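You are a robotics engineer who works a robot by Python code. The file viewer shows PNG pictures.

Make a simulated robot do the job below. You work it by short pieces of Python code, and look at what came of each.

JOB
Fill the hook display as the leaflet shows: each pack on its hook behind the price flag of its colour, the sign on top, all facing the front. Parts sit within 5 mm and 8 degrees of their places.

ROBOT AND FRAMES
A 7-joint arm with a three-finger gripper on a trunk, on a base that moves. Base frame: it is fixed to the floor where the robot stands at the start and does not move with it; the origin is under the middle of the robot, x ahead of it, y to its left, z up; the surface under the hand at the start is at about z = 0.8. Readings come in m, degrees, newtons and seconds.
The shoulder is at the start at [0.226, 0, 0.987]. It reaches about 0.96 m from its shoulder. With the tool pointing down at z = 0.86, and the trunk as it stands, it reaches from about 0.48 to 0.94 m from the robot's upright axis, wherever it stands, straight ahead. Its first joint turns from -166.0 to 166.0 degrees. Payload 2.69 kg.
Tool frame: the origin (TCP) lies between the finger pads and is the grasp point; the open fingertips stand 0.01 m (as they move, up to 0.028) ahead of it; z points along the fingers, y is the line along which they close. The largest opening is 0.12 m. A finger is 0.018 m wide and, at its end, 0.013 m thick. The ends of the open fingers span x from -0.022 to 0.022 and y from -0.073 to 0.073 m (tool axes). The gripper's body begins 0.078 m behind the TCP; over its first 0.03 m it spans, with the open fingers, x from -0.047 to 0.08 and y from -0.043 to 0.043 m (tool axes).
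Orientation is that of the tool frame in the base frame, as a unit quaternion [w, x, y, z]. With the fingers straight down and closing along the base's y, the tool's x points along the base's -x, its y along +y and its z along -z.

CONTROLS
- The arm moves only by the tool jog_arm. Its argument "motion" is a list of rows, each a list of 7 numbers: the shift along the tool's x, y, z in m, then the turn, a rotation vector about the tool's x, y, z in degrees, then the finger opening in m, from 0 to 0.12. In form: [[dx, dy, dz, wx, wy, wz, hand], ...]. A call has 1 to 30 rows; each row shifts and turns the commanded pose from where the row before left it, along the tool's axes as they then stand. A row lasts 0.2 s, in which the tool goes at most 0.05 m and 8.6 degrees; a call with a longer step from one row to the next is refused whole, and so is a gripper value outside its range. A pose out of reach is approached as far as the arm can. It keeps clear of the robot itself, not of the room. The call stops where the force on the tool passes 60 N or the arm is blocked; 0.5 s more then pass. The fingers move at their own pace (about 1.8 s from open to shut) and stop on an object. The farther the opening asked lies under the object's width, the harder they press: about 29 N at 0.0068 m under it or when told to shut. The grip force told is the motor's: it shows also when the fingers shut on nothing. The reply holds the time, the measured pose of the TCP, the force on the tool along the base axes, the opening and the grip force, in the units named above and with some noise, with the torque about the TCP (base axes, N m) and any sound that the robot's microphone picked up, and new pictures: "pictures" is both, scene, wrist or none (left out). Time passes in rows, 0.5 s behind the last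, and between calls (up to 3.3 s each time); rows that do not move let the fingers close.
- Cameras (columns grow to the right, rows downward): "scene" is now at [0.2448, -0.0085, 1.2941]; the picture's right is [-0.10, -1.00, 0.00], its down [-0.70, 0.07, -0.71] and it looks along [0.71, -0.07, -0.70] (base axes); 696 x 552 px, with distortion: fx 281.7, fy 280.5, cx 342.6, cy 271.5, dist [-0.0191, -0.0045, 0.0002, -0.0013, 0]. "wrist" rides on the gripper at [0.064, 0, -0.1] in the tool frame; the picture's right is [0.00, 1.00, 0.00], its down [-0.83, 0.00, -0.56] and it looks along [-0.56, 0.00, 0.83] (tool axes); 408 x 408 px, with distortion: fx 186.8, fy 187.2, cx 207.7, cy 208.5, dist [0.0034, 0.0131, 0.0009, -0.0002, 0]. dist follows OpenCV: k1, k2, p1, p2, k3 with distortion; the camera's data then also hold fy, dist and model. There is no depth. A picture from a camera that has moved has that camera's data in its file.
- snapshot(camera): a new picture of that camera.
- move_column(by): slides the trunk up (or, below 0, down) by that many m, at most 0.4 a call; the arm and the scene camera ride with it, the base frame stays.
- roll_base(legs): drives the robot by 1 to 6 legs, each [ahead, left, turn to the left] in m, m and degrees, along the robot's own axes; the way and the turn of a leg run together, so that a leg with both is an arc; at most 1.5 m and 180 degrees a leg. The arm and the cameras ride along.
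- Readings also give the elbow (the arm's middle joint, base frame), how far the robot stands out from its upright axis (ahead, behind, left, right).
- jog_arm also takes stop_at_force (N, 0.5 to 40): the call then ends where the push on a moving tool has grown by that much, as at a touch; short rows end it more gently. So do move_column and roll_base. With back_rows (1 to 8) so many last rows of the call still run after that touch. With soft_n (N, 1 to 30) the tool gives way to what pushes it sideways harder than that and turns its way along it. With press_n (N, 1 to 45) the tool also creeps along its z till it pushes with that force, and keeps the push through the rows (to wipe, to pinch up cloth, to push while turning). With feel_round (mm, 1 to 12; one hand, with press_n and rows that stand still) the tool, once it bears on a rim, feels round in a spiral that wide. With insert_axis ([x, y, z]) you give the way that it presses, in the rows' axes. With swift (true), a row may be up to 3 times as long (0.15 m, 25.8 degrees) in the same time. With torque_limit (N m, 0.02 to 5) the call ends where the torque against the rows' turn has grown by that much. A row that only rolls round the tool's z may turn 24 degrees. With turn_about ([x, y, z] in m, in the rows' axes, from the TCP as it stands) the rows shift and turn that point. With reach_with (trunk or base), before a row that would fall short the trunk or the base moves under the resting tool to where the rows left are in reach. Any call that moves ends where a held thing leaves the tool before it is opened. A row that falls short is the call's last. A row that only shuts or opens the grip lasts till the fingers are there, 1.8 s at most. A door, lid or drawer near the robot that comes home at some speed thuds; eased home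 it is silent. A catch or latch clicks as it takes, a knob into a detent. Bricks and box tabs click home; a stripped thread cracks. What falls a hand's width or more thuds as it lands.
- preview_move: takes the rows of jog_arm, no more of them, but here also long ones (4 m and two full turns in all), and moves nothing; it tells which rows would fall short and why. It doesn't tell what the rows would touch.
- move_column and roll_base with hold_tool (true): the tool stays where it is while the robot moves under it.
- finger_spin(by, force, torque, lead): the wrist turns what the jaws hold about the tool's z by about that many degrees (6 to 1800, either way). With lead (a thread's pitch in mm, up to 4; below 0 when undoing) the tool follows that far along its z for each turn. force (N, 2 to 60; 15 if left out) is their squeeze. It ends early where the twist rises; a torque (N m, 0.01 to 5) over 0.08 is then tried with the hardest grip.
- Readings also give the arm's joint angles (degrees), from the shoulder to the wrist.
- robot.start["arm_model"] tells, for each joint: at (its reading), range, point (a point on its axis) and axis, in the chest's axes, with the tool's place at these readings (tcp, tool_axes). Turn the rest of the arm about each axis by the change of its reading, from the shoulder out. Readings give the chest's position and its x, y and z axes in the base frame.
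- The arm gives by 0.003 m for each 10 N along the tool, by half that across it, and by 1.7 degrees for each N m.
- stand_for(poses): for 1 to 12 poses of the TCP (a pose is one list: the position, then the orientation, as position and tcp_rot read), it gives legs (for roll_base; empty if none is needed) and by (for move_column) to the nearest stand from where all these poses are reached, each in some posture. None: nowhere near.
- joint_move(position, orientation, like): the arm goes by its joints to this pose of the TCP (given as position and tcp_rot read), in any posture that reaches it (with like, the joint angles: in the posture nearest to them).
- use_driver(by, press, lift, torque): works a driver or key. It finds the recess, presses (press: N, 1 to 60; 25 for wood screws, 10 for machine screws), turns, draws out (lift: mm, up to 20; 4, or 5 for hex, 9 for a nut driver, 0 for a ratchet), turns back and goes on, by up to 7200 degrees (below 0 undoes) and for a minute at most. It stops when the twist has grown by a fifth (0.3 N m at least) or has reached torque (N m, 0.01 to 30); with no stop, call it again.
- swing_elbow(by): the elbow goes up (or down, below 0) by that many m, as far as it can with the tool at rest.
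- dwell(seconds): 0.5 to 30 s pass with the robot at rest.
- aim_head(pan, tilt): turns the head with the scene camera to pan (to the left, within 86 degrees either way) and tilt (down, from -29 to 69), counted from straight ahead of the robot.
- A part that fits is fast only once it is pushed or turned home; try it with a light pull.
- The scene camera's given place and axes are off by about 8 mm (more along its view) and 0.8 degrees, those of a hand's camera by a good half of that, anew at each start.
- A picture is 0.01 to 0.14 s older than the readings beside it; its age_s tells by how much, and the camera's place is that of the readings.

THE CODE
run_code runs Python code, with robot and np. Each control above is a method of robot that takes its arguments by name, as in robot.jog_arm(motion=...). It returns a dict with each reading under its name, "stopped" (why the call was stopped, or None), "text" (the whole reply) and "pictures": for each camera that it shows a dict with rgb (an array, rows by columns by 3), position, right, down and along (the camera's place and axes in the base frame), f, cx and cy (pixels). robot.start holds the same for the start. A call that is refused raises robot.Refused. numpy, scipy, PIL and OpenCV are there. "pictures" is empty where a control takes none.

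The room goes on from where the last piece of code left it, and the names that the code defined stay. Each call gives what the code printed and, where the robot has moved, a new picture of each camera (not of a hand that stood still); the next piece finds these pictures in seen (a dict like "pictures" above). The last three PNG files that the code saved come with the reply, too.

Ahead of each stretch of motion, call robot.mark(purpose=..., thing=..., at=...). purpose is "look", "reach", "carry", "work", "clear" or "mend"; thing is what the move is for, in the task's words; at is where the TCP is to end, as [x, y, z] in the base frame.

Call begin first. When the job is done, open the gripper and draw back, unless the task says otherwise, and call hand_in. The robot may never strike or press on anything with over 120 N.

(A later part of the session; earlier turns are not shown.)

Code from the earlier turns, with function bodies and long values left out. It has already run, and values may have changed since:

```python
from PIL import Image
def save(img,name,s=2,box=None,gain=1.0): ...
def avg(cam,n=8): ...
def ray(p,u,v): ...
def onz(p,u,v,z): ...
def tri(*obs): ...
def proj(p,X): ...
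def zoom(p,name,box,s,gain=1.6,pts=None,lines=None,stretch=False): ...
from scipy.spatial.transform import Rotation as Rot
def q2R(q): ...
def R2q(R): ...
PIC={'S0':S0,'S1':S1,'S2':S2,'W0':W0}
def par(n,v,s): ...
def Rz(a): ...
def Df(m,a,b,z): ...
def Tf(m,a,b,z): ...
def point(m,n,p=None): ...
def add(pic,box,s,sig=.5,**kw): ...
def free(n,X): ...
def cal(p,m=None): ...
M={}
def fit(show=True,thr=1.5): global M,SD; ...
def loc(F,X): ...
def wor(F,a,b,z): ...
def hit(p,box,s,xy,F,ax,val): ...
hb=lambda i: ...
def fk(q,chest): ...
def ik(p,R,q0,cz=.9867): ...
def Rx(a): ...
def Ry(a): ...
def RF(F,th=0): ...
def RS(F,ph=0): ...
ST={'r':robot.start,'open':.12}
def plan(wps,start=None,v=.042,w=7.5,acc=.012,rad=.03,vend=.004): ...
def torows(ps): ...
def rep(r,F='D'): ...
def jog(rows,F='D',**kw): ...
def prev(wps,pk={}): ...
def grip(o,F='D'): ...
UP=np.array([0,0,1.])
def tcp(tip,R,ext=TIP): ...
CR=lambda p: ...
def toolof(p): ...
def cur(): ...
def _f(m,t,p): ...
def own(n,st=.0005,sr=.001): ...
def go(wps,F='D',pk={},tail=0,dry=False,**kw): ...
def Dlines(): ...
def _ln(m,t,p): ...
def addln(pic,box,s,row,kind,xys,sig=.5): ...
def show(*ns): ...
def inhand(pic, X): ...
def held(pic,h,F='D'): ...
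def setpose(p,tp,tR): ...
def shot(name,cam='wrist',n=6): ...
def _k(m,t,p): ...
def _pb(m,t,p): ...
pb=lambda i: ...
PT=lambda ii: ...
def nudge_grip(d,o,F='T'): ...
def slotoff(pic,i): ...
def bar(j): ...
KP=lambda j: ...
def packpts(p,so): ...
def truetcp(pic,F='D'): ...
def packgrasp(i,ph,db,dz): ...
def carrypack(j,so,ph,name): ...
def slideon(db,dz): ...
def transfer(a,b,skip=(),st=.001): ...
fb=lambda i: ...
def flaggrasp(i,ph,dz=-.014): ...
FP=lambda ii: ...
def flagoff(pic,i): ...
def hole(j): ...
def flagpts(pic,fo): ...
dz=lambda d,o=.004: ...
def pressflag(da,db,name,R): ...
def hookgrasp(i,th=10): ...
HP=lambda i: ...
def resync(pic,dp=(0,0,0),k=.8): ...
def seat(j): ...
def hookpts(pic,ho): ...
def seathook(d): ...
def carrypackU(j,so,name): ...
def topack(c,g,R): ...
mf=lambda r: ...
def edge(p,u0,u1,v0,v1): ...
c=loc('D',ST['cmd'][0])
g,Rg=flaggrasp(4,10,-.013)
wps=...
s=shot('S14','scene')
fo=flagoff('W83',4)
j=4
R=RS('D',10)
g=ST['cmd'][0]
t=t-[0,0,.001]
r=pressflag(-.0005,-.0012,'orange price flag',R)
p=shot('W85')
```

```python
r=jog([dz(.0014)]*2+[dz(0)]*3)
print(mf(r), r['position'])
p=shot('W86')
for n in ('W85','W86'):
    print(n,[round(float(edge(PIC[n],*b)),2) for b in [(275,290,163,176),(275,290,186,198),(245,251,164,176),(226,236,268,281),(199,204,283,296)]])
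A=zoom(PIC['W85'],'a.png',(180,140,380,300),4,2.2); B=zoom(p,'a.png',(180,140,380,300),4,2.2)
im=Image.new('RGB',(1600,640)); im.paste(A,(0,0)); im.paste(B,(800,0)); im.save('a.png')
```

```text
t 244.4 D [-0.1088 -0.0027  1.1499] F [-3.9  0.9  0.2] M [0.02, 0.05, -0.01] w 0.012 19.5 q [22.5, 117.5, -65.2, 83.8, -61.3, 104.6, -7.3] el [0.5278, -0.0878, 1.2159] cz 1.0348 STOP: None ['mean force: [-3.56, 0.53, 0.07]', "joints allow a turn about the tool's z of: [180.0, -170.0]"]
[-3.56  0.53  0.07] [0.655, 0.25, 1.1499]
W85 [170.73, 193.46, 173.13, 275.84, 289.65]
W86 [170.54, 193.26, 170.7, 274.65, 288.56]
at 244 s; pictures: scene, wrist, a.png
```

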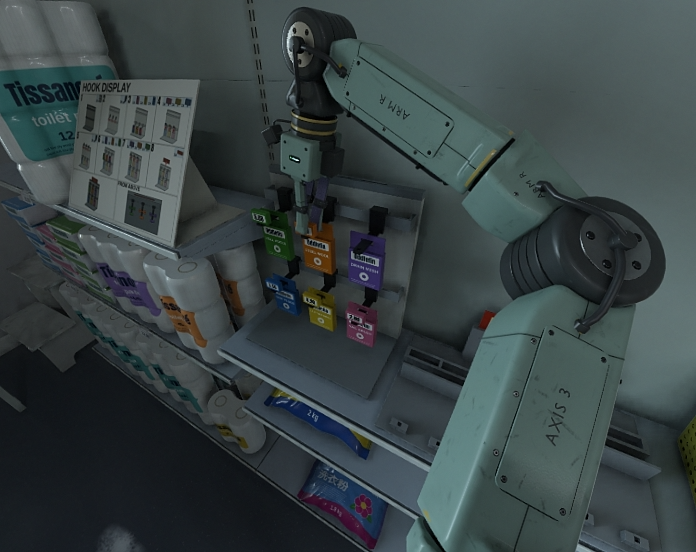

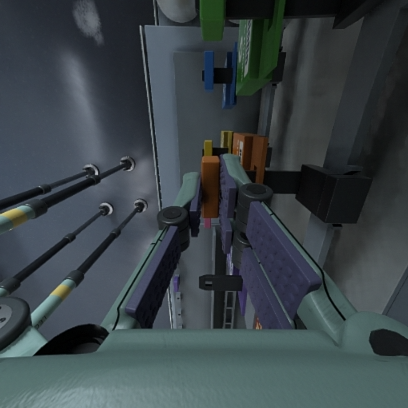

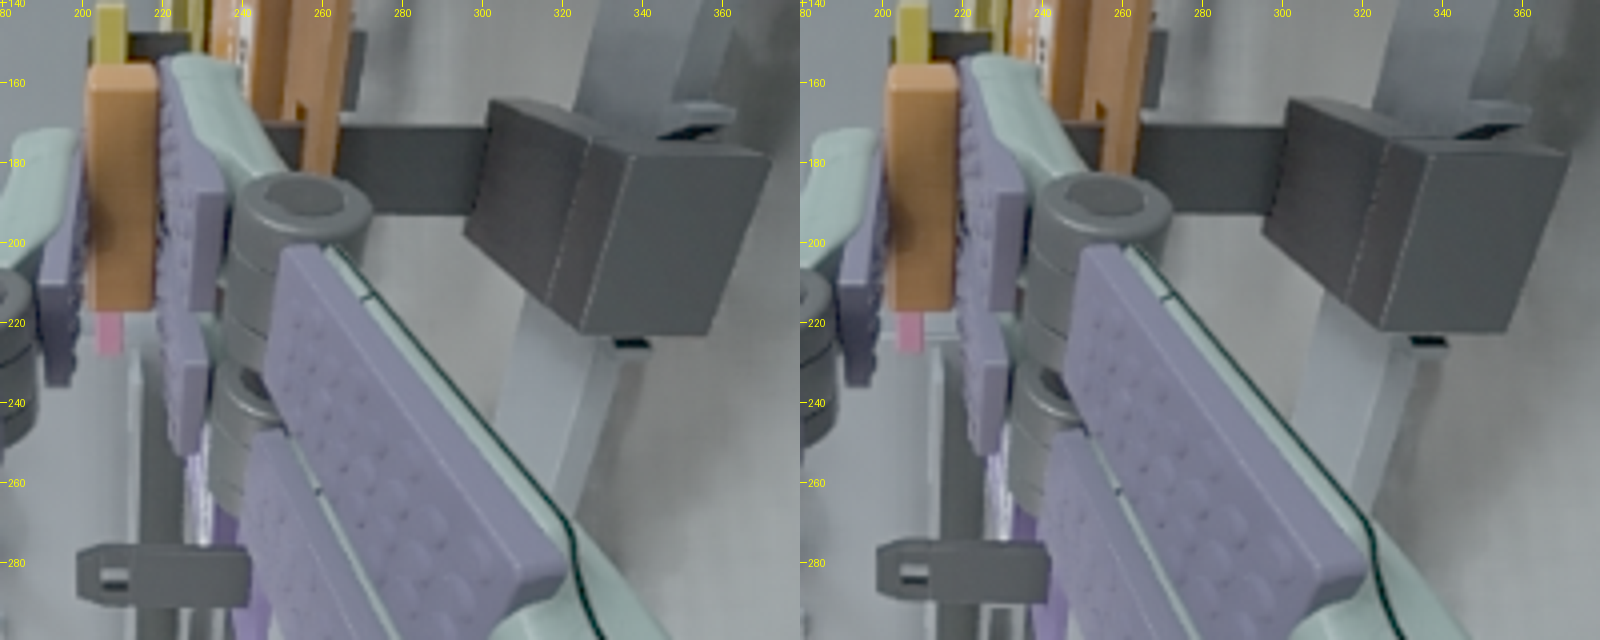

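```python
c=loc('D',ST['cmd'][0])
robot.mark(purpose='clear',thing='orange price flag',at=wor('D',c[0],c[1],c[2]+.027).tolist())
r=jog([dz(-.0008),dz(-.0006),dz(0),dz(0,.024)])
Q=Rz(M['Dyaw'])
ST['cmd']=(ST['cmd'][0]+UP*.0014+Q@[-.001,.0012,0],Rot.from_rotvec(Q@np.radians([.24,0,0])).as_matrix()@R)
c=loc('D',ST['cmd'][0]); print(c)
g,Rg=flaggrasp(2,10,-.013); g=g+Rz(M['Tyaw'])@[.0008,0,0]
robot.mark(purpose='reach',thing='purple price flag',at=g.tolist())
wps=[dict(p=wor('D',c[0]-.001,c[1],c[2]+.03),v=.012,rad=.008,R=R),dict(p=wor('D',-.18,-.11,1.185),rad=.05,o=.027),dict(p=wor('D',-.2,-.28,1.12),rad=.1),dict(p=g+UP*.075,R=Rg,rad=.05,o=.027),dict(p=g,v=.015)]
r=go(wps,'T')
p=shot('W87'); zoom(cal(p),'a.png',(150,120,270,240),8,1.5,pts=FP([2]))
s=shot('S15','scene'); zoom(s,'b.png',(240,160,440,360),5,1.8)
```

```text
t 245.5 D [-0.1087 -0.0043  1.1475] F [ 0.  -0.9 -1. ] M [0.01, 0.03, 0.01] w 0.0246 0.1 q [22.7, 117.4, -65.2, 84.2, -61.5, 104.4, -7.4] el [0.5265, -0.0933, 1.2133] cz 1.0347 STOP: None ['mean force: [-0.54, 0.72, 0.75]', "joints allow a turn about the tool's z of: [180.0, -170.0]"]
[-0.1089 -0.0034  1.1485]
t 250.5 T [-0.097   0.0341  0.8544] F [ 0.1  0.5 -0.7] M [0.0, 0.01, -0.01] w 0.0271 0.1 q [99.3, 85.5, -78.6, 138.1, -77.6, 93.4, -41.5] el [0.2012, -0.3637, 1.0147] cz 1.0356 STOP: None ["joints allow a turn about the tool's z of: [210.0, -130.0]"]
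  rows 23 cam err mm [0.8 2.6 0.7] deg [ 0.13 -0.02  0.43] read err [-0.7  2.2 -0.9]
at 251 s; pictures: scene, wrist, a.png, b.png
```

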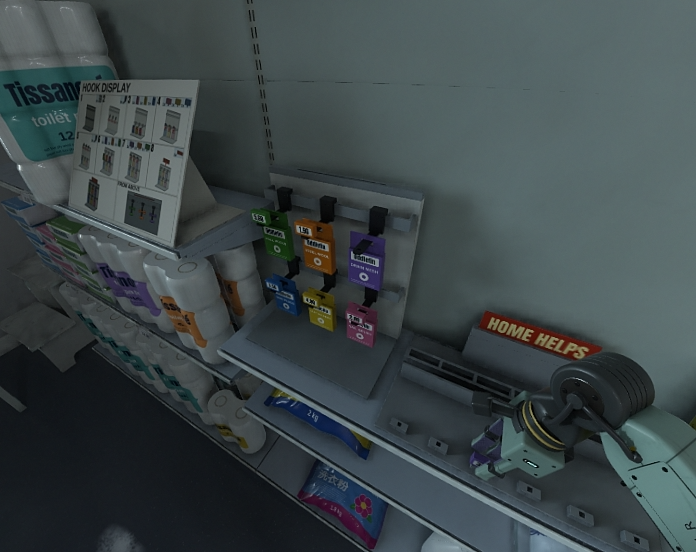

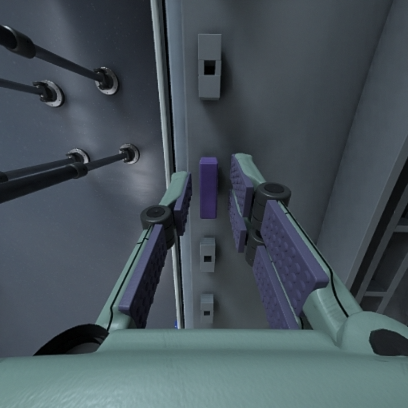

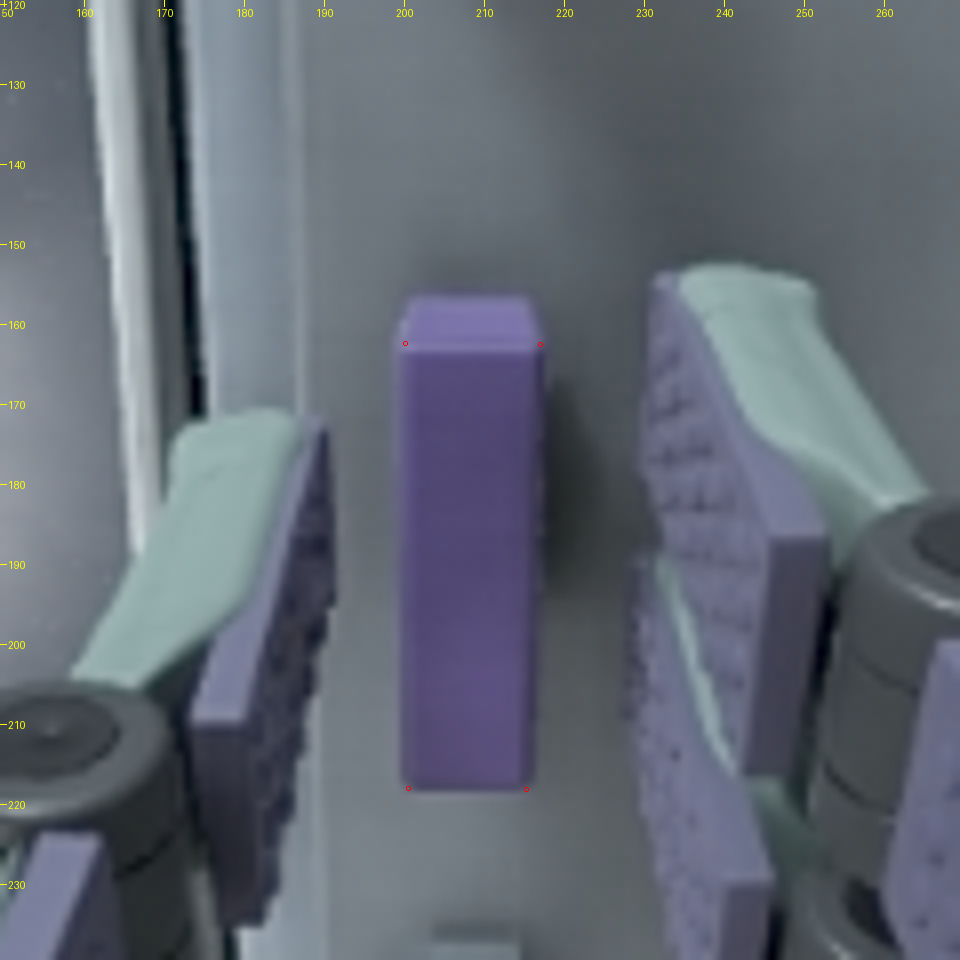

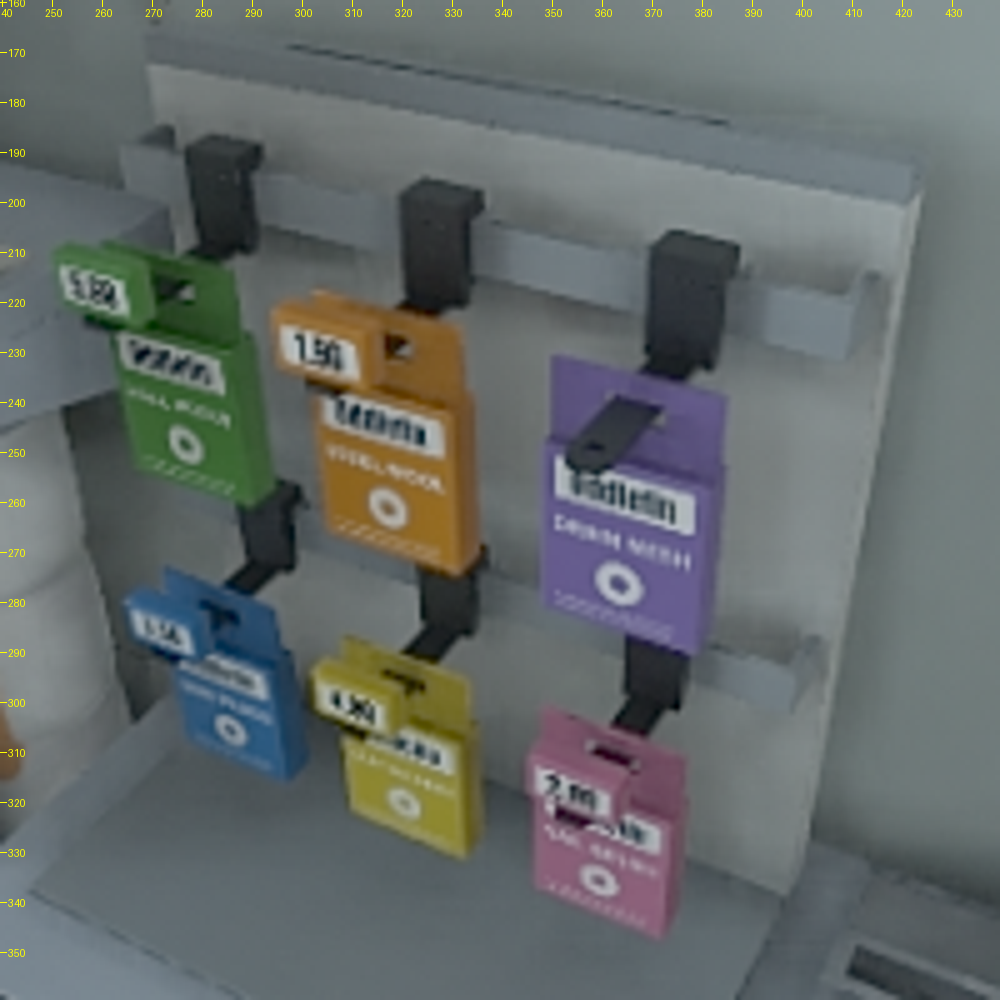

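```python
nudge_grip([-.001,-.0005,0],.004,'T')
p=shot('W88'); fo=flagoff('W88',2); print('fo',fo, 'truetcp',truetcp('W88','T'),truetcp('W87','T'))
assert .009<ST['r']['gripper_width']<.014
zoom(cal(p),'b.png',(150,120,270,240),8,1.5,pts=FP([2]))
j=5; t=hole(j)-fo; R=RS('D',10)
robot.mark(purpose='carry',thing='purple price flag',at=wor('D',*t).tolist())
g=ST['cmd'][0]
r=go([dict(p=g+UP*.07,v=.02,rad=.04),dict(p=wor('D',-.18,-.25,1.18),R=R,rad=.1),dict(p=wor('D',*(t+[-.003,-.001,.04])),rad=.02),dict(p=wor('D',*(t+[.0003,-.001,.02])),v=.01)])
p=shot('W89'); zoom(cal(p),'a.png',(180,130,360,290),6,2.0,pts=KP(4)+KP(5)+flagpts('W89',fo))
print(truetcp('W89')+fo-hole(j))
```

```text
t 251.4 T [-0.0962  0.0324  0.8534] F [-0.8  0.5 -0.1] M [0.04, 0.06, 0.01] w 0.0119 18.8 q [99.5, 85.4, -78.8, 138.1, -77.8, 93.4, -41.8] el [0.2004, -0.3605, 1.0127] cz 1.0356 STOP: None ["joints allow a turn about the tool's z of: [210.0, -130.0]"]
fo [ 0.      0.0045 -0.0355] truetcp [-0.0964  0.0324  0.8535] [-0.0966  0.034   0.8548]
t 255.4 D [-0.1094 -0.1102  1.1656] F [ 0.6 -0.4  0.5] M [0.01, 0.0, 0.01] w 0.0119 19.2 q [40.3, 118.5, -59.4, 91.6, -54.7, 106.0, -13.5] el [0.4802, -0.1754, 1.2234] cz 1.0354 STOP: None ["joints allow a turn about the tool's z of: [190.0, -160.0]"]
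  rows 18 cam err mm [-0.7  0.4 -0.8] deg [-0.03 -0.24  0.31] read err [-0.3  0.1 -1.4]
[-0.0001 -0.0011  0.0187]
at 255 s; pictures: scene, wrist, b.png, a.png
```

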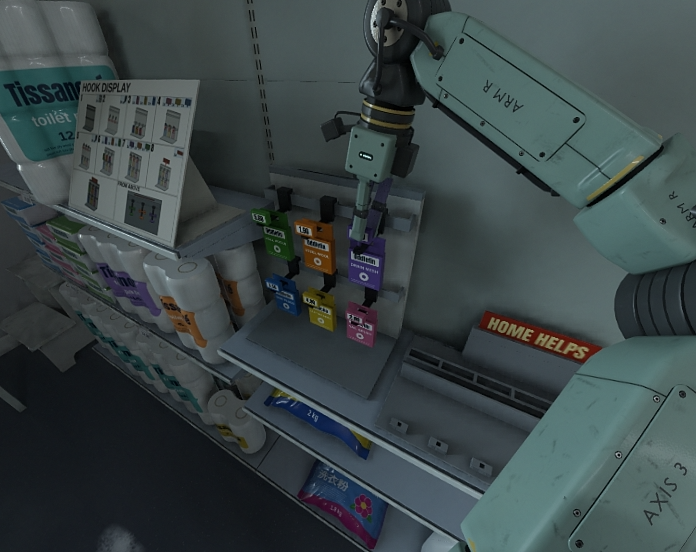

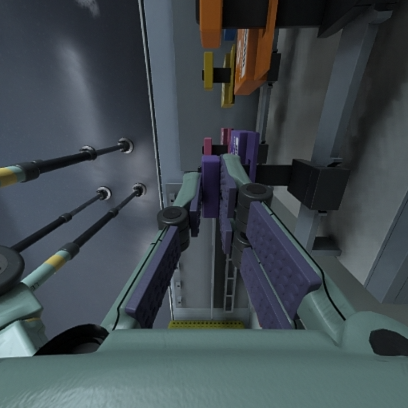

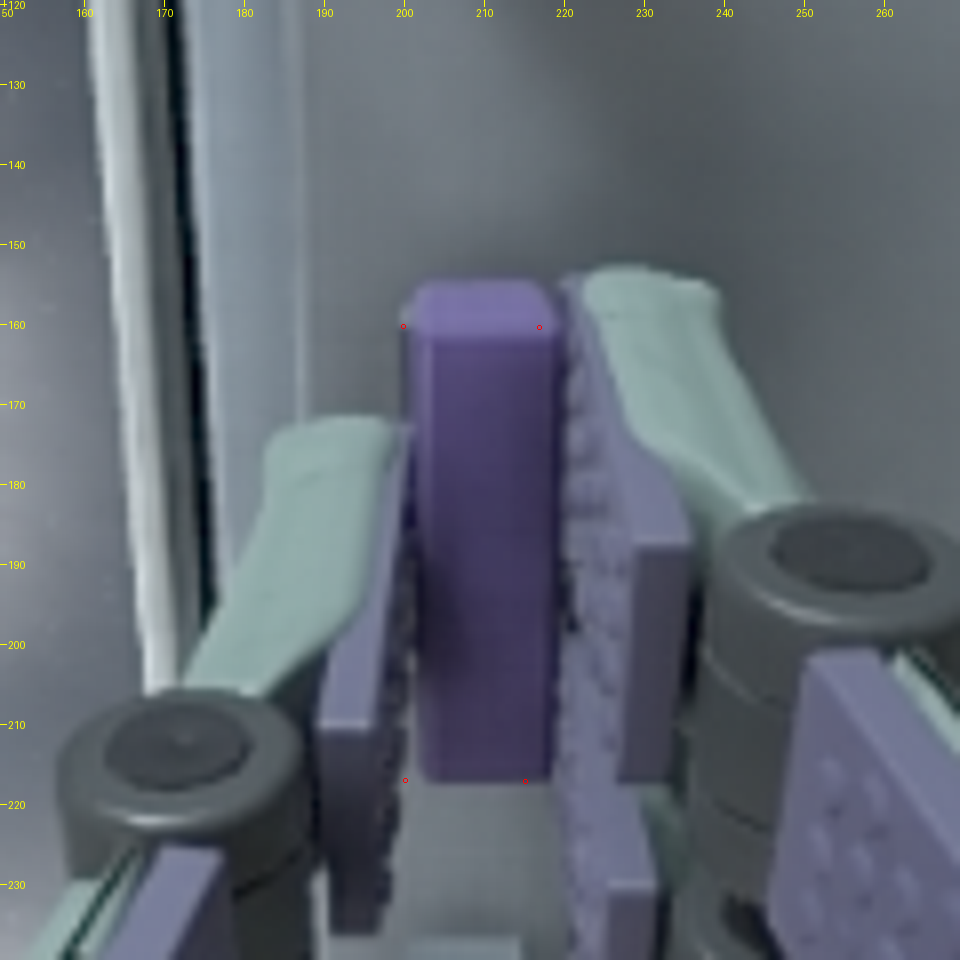

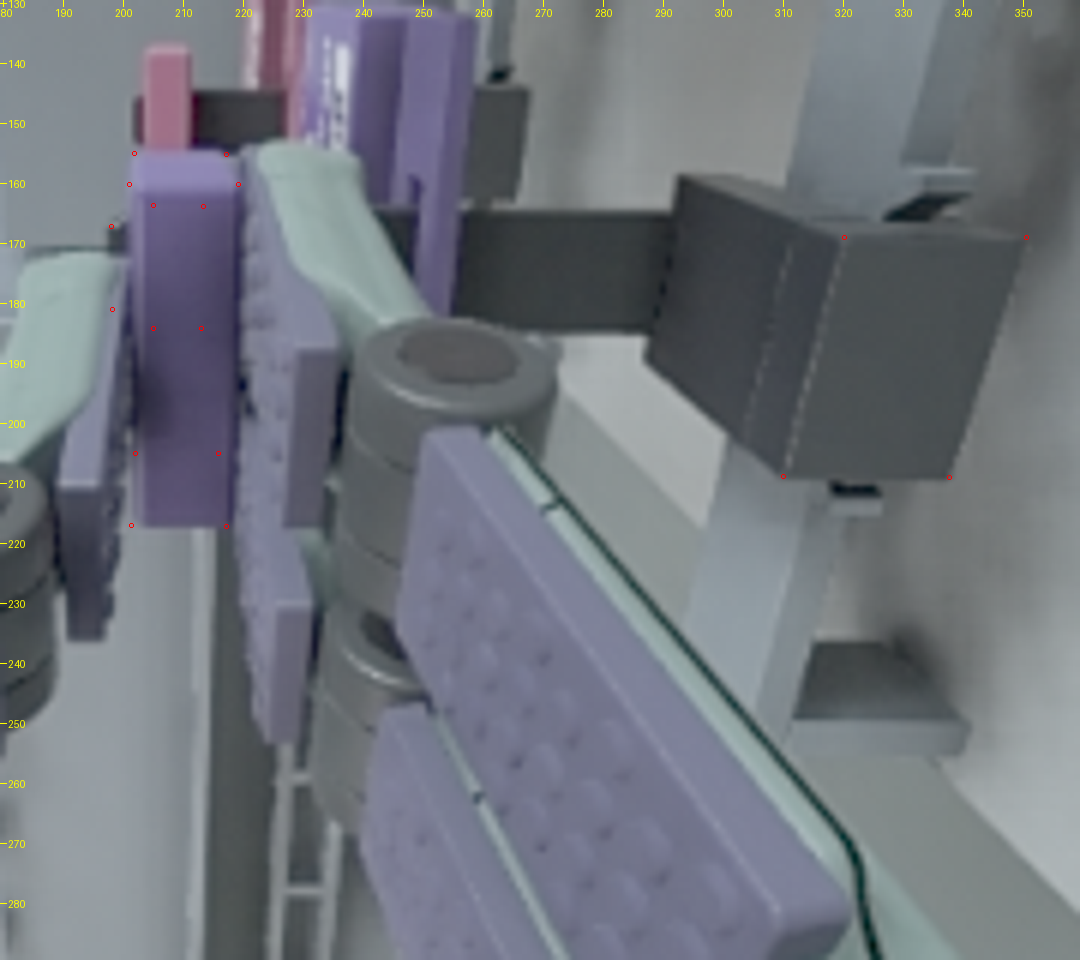

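```python
t=t-[0,0,.0005]
r=pressflag(-.0003,0,'purple price flag',R)
print('snap' in r['text'])
p=shot('W90'); print(truetcp('W90')+fo-hole(j))
A=zoom(cal(p),'a.png',(180,130,380,300),4,2.0,pts=KP(5)+flagpts('W90',fo))
if 'snap' in r['text']:
    r=jog([dz(.0014)]*2+[dz(0)]*3); print(mf(r))
    p=shot('W91')
    for n in ('W90','W91'):
        print(n,[round(float(edge(PIC[n],*b)),2) for b in [(275,290,163,176),(275,290,186,198),(330,350,215,225)]])
    B=zoom(p,'a.png',(180,130,380,300),4,2.0)
    im=Image.new('RGB',(1600,680)); im.paste(A,(0,0)); im.paste(B,(800,0)); im.save('a.png')
```

```text
t 258.2 D [-0.1091 -0.1098  1.1486] F [0.5 0.1 2.2] M [-0.03, -0.1, 0.01] w 0.0119 18.5 q [41.0, 117.0, -60.1, 94.5, -55.6, 104.1, -12.7] el [0.4825, -0.1805, 1.2143] cz 1.0354 STOP: None ['mean force: [0.52, -0.54, 2.12]', "joints allow a turn about the tool's z of: [190.0, -160.0]", 'heard: snap']
  rows 13 cam err mm [-0.4  1.8  1.8] deg [-0.07 -0.44  0.37] read err [0.3 0.4 3.1]
True
[ 0.0001 -0.0005  0.0011]
t 259.3 D [-0.1086 -0.11    1.1495] F [-0.7 -0.   0.8] M [0.03, -0.11, -0.01] w 0.0119 18.5 q [40.9, 117.2, -60.0, 94.3, -55.5, 104.3, -12.7] el [0.4834, -0.1824, 1.2132] cz 1.0354 STOP: None ['mean force: [-0.44, -0.03, 0.52]', "joints allow a turn about the tool's z of: [190.0, -160.0]"]
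[-0.44 -0.03  0.52]
W90 [169.92, 193.34, 223.42]
W91 [169.87, 192.84, 222.12]
at 259 s; pictures: scene, wrist, a.png
```

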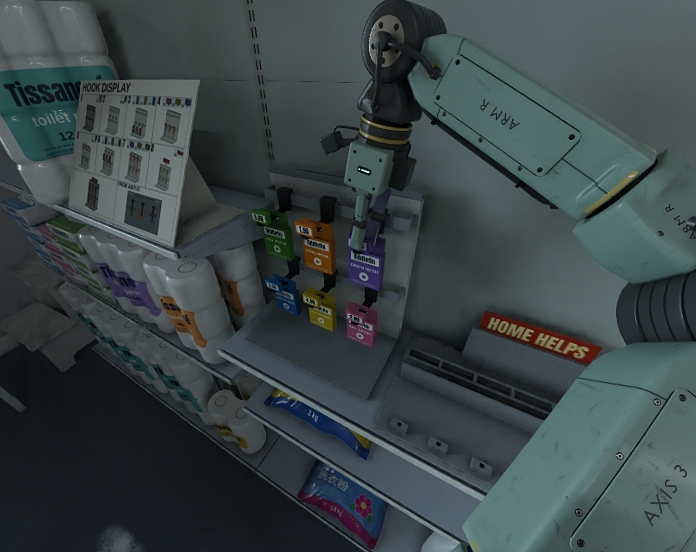

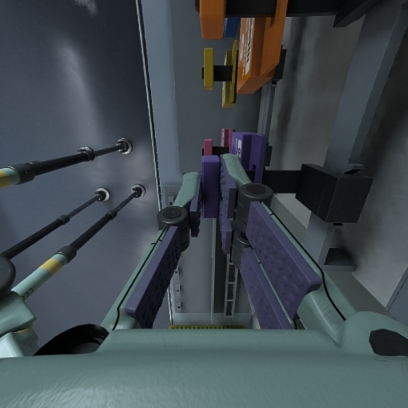

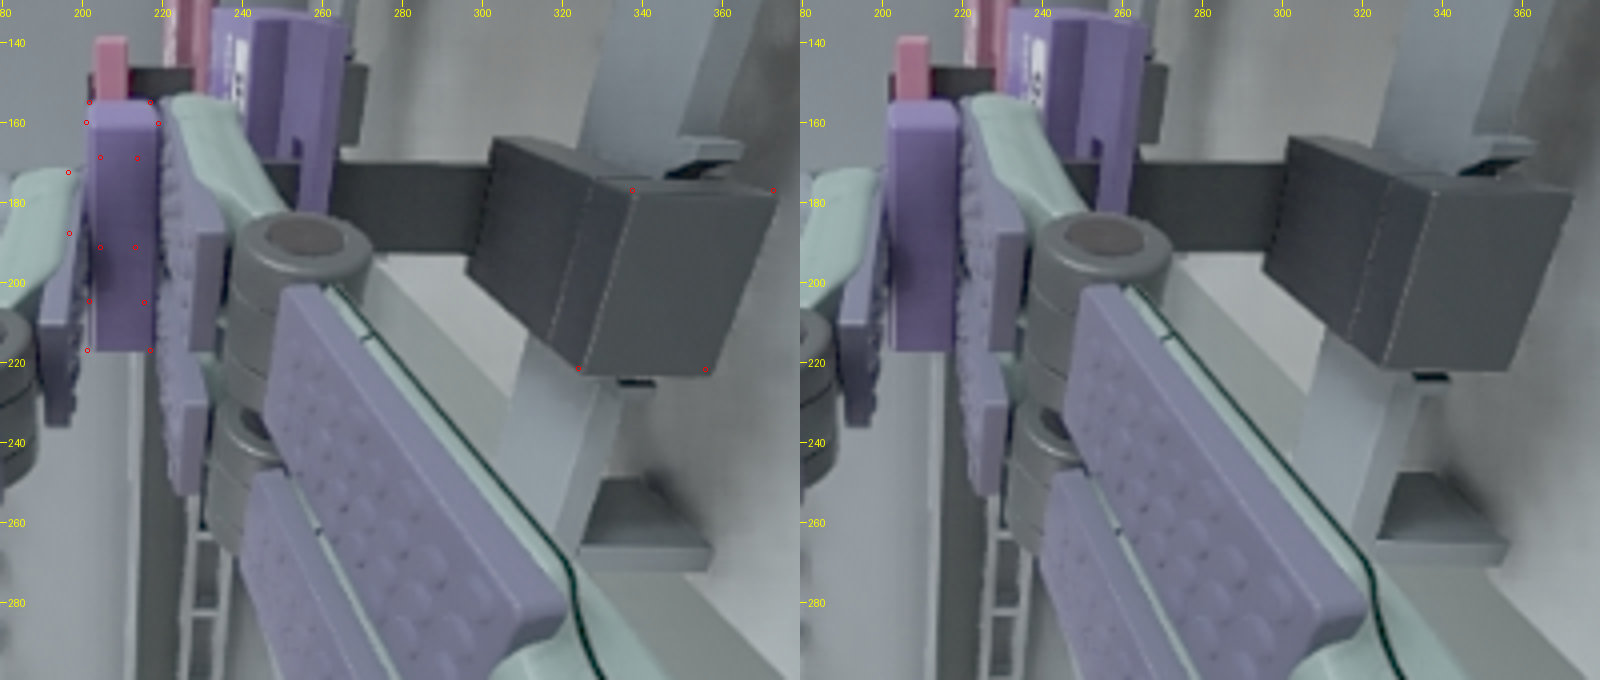

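```python
for n,p in PIC.items():
    if p['cam']=='w':
        c=cal(p); Qd=Rz(M['Dyaw']).T
        sg=proj(c,[wor('T',.13,b,.957) for b in(.1,0,-.1)]); sl=proj(c,[wor('D',.007,b,1.185) for b in(.1,0,-.1)])
        ok=lambda uv,X:[int(0<u<408 and 0<v<330 and (x-c['position'])@c['along']>0) for (u,v),x in zip(uv,X)]
        a=ok(sg,[wor('T',.13,b,.957) for b in(.1,0,-.1)]); b=ok(sl,[wor('D',.007,b,1.185) for b in(.1,0,-.1)])
        if sum(a)+sum(b): print(n,loc('D',c['position']).round(3),(Qd@c['along']).round(2),'sign',a,'slot',b,'own' if p.get('own') else '')
print({k:(round(M[k],4),round(SD[k],4)) for k in M if k.startswith('S') and not k[1].isdigit() or k in('Cz','Dw','Dz0')})
```

```text
W0 [-0.206 -0.298  1.095] [ 0.55  0.09 -0.83] sign [1, 1, 0] slot [0, 0, 0] own
W14 [-0.17  -0.108  1.069] [ 0.69  0.01 -0.72] sign [1, 0, 0] slot [0, 0, 0] own
W17 [-0.036 -0.486  1.033] [ 0.01 -0.56 -0.83] sign [0, 0, 1] slot [0, 0, 0] own
W18 [-0.038 -0.486  1.033] [ 0.01 -0.56 -0.83] sign [0, 0, 1] slot [0, 0, 0] own
W22 [-0.038 -0.215  1.04 ] [ 0.01 -0.41 -0.91] sign [1, 0, 0] slot [0, 0, 0] own
W26 [-0.038 -0.363  1.042] [ 0.01 -0.4  -0.91] sign [1, 1, 0] slot [0, 0, 0] own
W27 [-0.037 -0.363  1.04 ] [ 0.   -0.4  -0.91] sign [1, 1, 0] slot [0, 0, 0] own
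W50 [-0.178  0.105  1.239] [ 0.74  0.   -0.67] sign [0, 0, 0] slot [1, 1, 0] own
W51 [-0.174  0.102  1.235] [ 0.74  0.   -0.67] sign [0, 0, 0] slot [1, 1, 0] 
W56 [-0.176 -0.003  1.239] [ 0.74  0.01 -0.67] sign [1, 0, 0] slot [1, 1, 1] 
W57 [-0.174 -0.002  1.213] [ 0.74  0.01 -0.67] sign [1, 0, 0] slot [0, 0, 0] 
W58 [-0.175 -0.002  1.213] [ 0.74  0.   -0.67] sign [1, 0, 0] slot [0, 0, 0] own
W61 [-0.179 -0.108  1.239] [ 0.74  0.01 -0.67] sign [1, 1, 0] slot [0, 1, 1] 
W62 [-0.175 -0.108  1.213] [ 0.74  0.01 -0.67] sign [1, 1, 0] slot [0, 0, 0] 
W63 [-0.175 -0.107  1.213] [ 0.74  0.01 -0.67] sign [1, 1, 0] slot [0, 0, 0] own
W68 [-0.035 -0.29   1.041] [ 0.01 -0.41 -0.91] sign [1, 0, 0] slot [0, 0, 0] own
W69 [-0.036 -0.289  1.041] [ 0.01 -0.41 -0.91] sign [1, 0, 0] slot [0, 0, 0] own
W70 [-0.13   0.03   1.251] [ 0.01 -0.41 -0.91] sign [1, 0, 0] slot [0, 0, 0] 
W71 [-0.075  0.03   1.246] [ 0.01 -0.41 -0.91] sign [1, 0, 0] slot [0, 0, 0] own
W72 [-0.035 -0.436  1.04 ] [ 0.01 -0.41 -0.91] sign [0, 1, 1] slot [0, 0, 0] own
W73 [-0.036 -0.436  1.04 ] [ 0.01 -0.41 -0.91] sign [0, 1, 1] slot [0, 0, 0] own
W74 [-0.131 -0.072  1.246] [ 0.01 -0.41 -0.91] sign [1, 1, 0] slot [0, 0, 0] 
W75 [-0.076 -0.073  1.249] [ 0.01 -0.41 -0.91] sign [1, 1, 0] slot [0, 0, 0] 
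W78 [-0.113  0.144  1.271] [ 0.01 -0.41 -0.91] sign [1, 0, 0] slot [0, 0, 0] 
W84 [-0.11   0.04   1.274] [ 0.01 -0.4  -0.92] sign [1, 1, 0] slot [0, 0, 0] 
W85 [-0.113  0.04   1.252] [ 0.01 -0.4  -0.92] sign [1, 0, 0] slot [0, 0, 0] 
W86 [-0.112  0.04   1.254] [ 0.01 -0.4  -0.92] sign [1, 0, 0] slot [0, 0, 0] 
W89 [-0.112 -0.067  1.27 ] [ 0.01 -0.4  -0.91] sign [1, 1, 1] slot [0, 0, 0] 
W90 [-0.112 -0.066  1.253] [ 0.01 -0.41 -0.91] sign [1, 1, 0] slot [0, 0, 0] 
W91 [-0.112 -0.066  1.254] [ 0.01 -0.4  -0.91] sign [1, 1, 0] slot [0, 0, 0] 
{'Dw': (np.float64(0.1696), np.float64(0.0002)), 'Dz0': (np.float64(0.8052), np.float64(0.0009)), 'Cz': (np.float64(1.1702), np.float64(0.0008)), 'Sa': (np.float64(0.1296), np.float64(0.0003)), 'Sb': (np.float64(-0.0001), np.float64(0.0002)), 'Sw': (np.float64(0.0999), np.float64(0.0002)), 'Sz': (np.float64(0.9574), np.float64(0.0008)), 'Szb': (np.float64(0.9084), np.float64(0.0009)), 'Sp': (np.float64(0.1049), np.float64(0.0004))}
at 259 s; pictures: none, as the robot has not moved
```

```python
def L(F,*ps,n=12):
    out=[]
    for a,b in zip(ps[:-1],ps[1:]): out+= [wor(F,*(np.array(a)+(np.array(b)-np.array(a))*s)) for s in np.linspace(0,1,n)]
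    return out
for n,f in (('W26','a.png'),('W72','b.png'),('W22','c.png')):
    zoom(cal(PIC[n]),f,(228,40,408,340),5,2.0,pts=[wor('T',.1296,b,z) for b in(.1,0,-.1) for z in(.9574,.9084)])
```

```text
at 259 s; pictures: a.png, b.png, c.png
```

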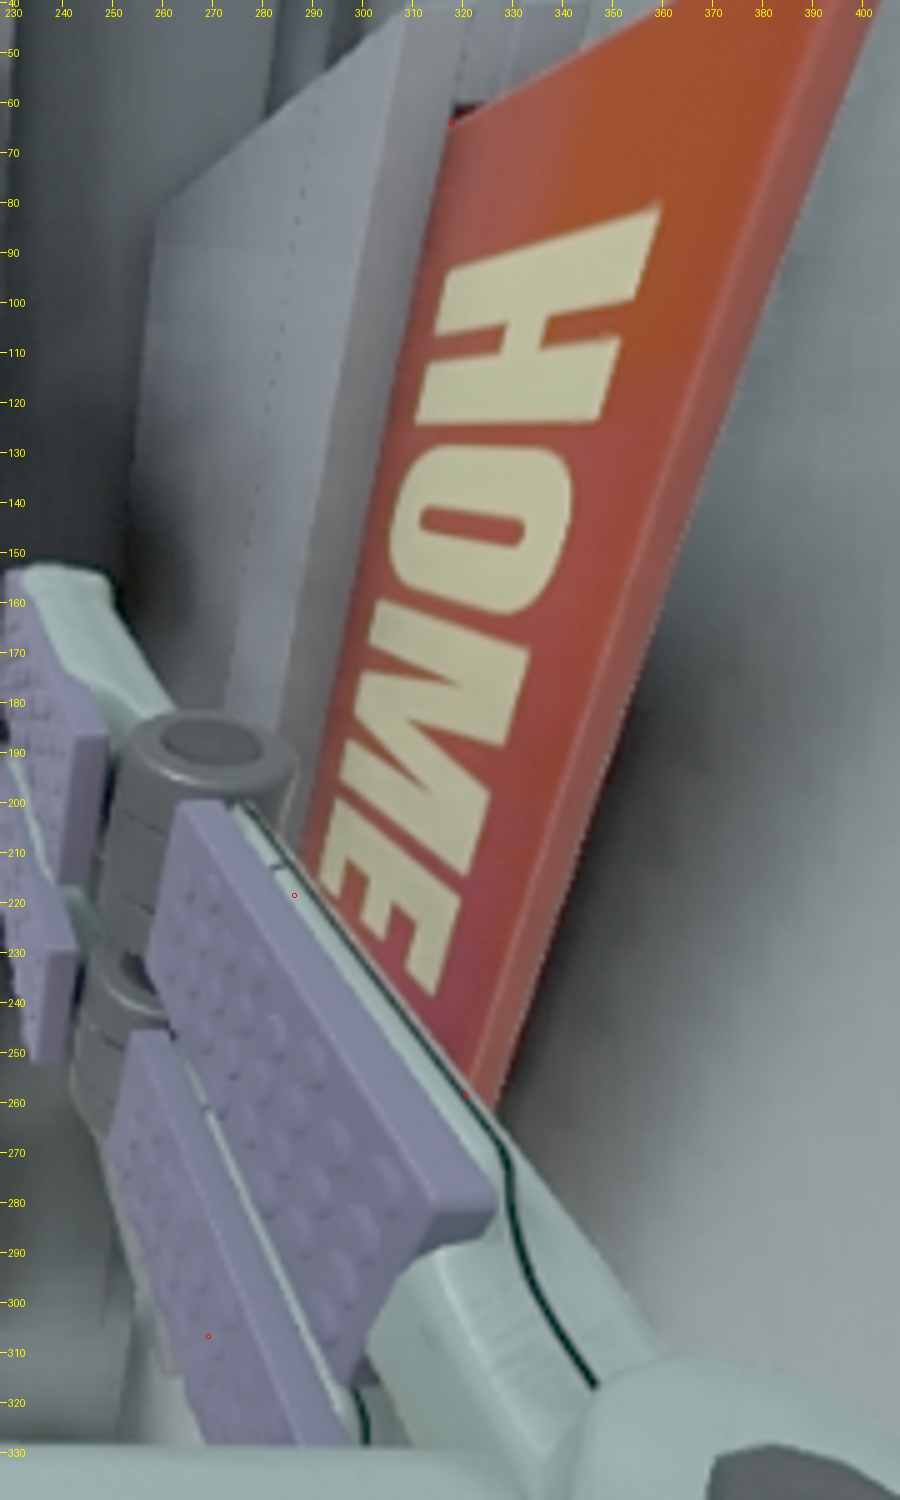

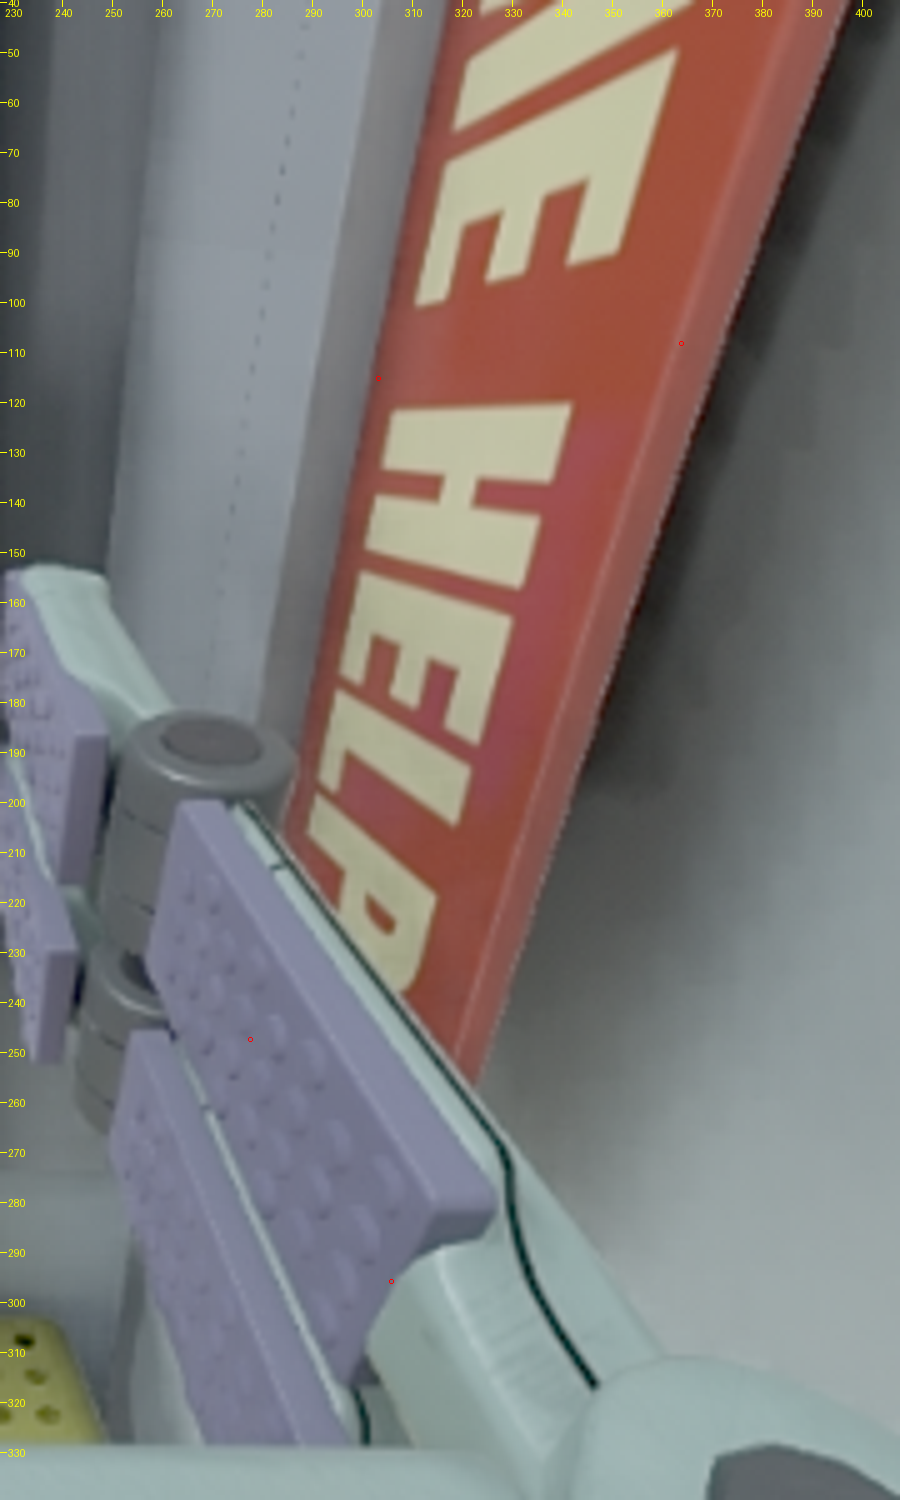

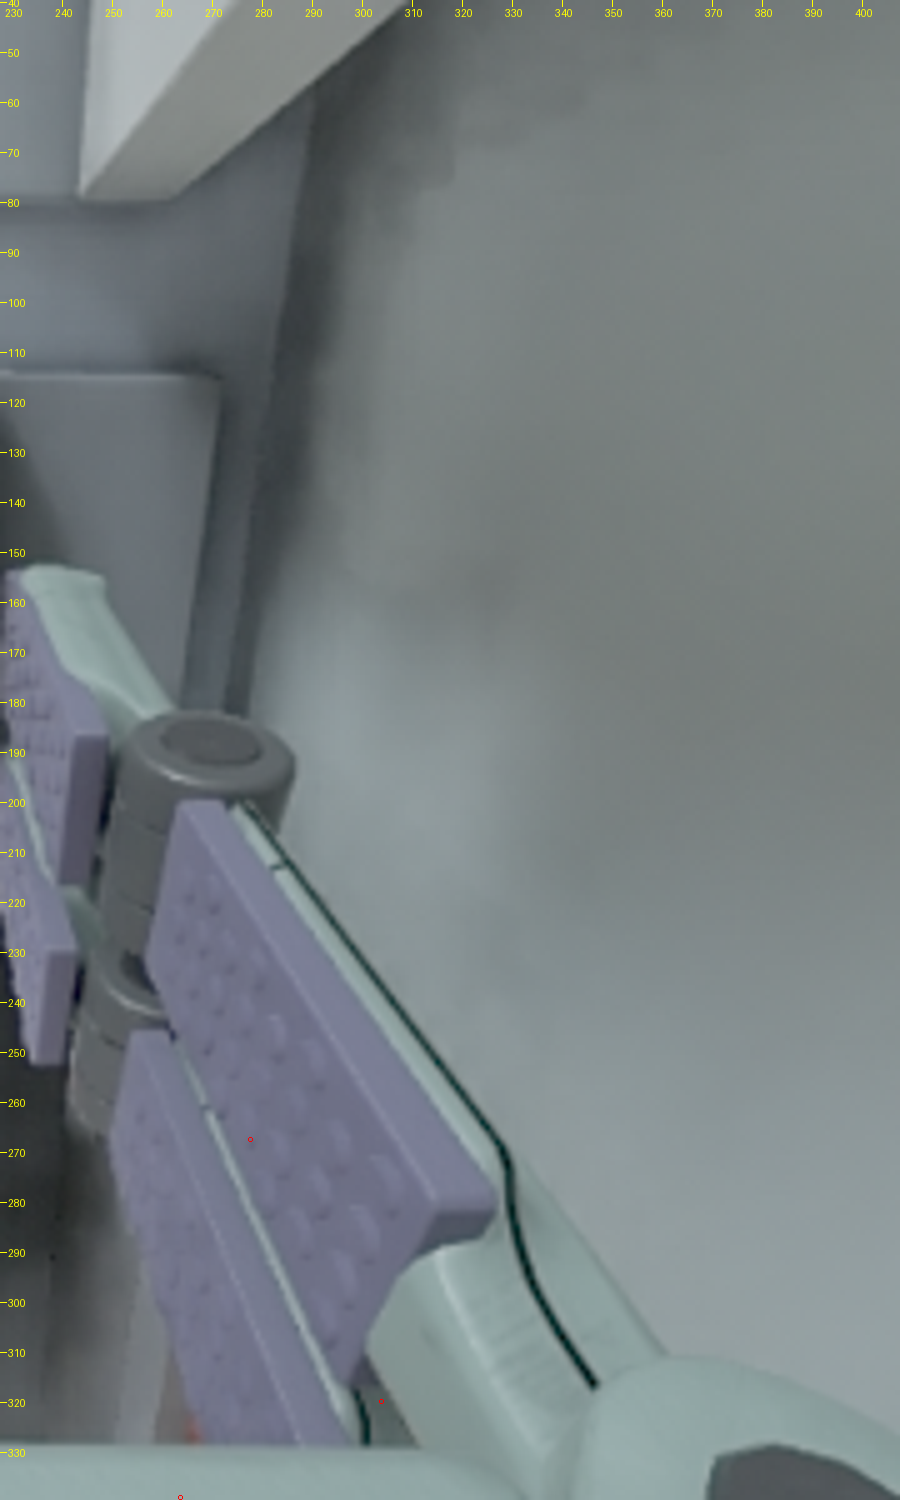

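```python
bx=(228,40,408,340)
for xy in[(315,110),(272,400),(225,700)]: print('shelf back',hit(PIC['W22'],bx,5,xy,'D',2,.8).round(4))
print('dark end',hit(PIC['W22'],bx,5,(247,700),'D',2,.8).round(4))
print('tray back',hit(PIC['W22'],bx,5,(222,378),'D',2,.805).round(4),'board back',hit(PIC['W22'],bx,5,(177,197),'D',2,.805).round(4),'front',hit(PIC['W22'],bx,5,(80,196),'D',2,.805).round(4))
for n,xys in(('W26',[(815,20),(872,20),(470,1080),(503,1080)]),('W72',[(785,20),(840,20),(458,1050),(488,1050)])):
    print(n,[hit(PIC[n],bx,5,xy,'T',2,.9574).round(4).tolist() for xy in xys])
print('holder top', [hit(PIC['W26'],bx,5,xy,'T',2,.9084).round(4).tolist() for xy in[(452,122),(455,105),(487,103),(395,100)]])
zoom(cal(PIC['W78']),'a.png',(248,20,408,130),8,2.2)
zoom(cal(PIC['S15']),'b.png',(220,0,320,180),6,2.2)
zoom(cal(PIC['W50']),'c.png',(0,0,408,408),3,2.2)
```

```text
shelf back [ 0.0486 -0.154   0.8   ]
shelf back [ 0.0492 -0.2078  0.8   ]
shelf back [ 0.0488 -0.2789  0.8   ]
dark end [ 0.0546 -0.2789  0.8   ]
tray back [ 0.0353 -0.2035  0.805 ] board back [ 0.0207 -0.1698  0.805 ] front [ 0.0003 -0.1697  0.805 ]
W26 [[0.1293, 0.0932, 0.9574], [0.1331, 0.093, 0.9574], [0.1296, 0.002, 0.9574], [0.1333, 0.002, 0.9574]]
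W72 [[0.129, 0.0187, 0.9574], [0.1326, 0.0186, 0.9574], [0.1293, -0.0662, 0.9574], [0.1325, -0.0661, 0.9574]]
holder top [[0.1296, 0.1002, 0.9084], [0.1295, 0.1017, 0.9084], [0.1331, 0.1018, 0.9084], [0.1226, 0.1022, 0.9084]]
at 259 s; pictures: a.png, b.png, c.png
```

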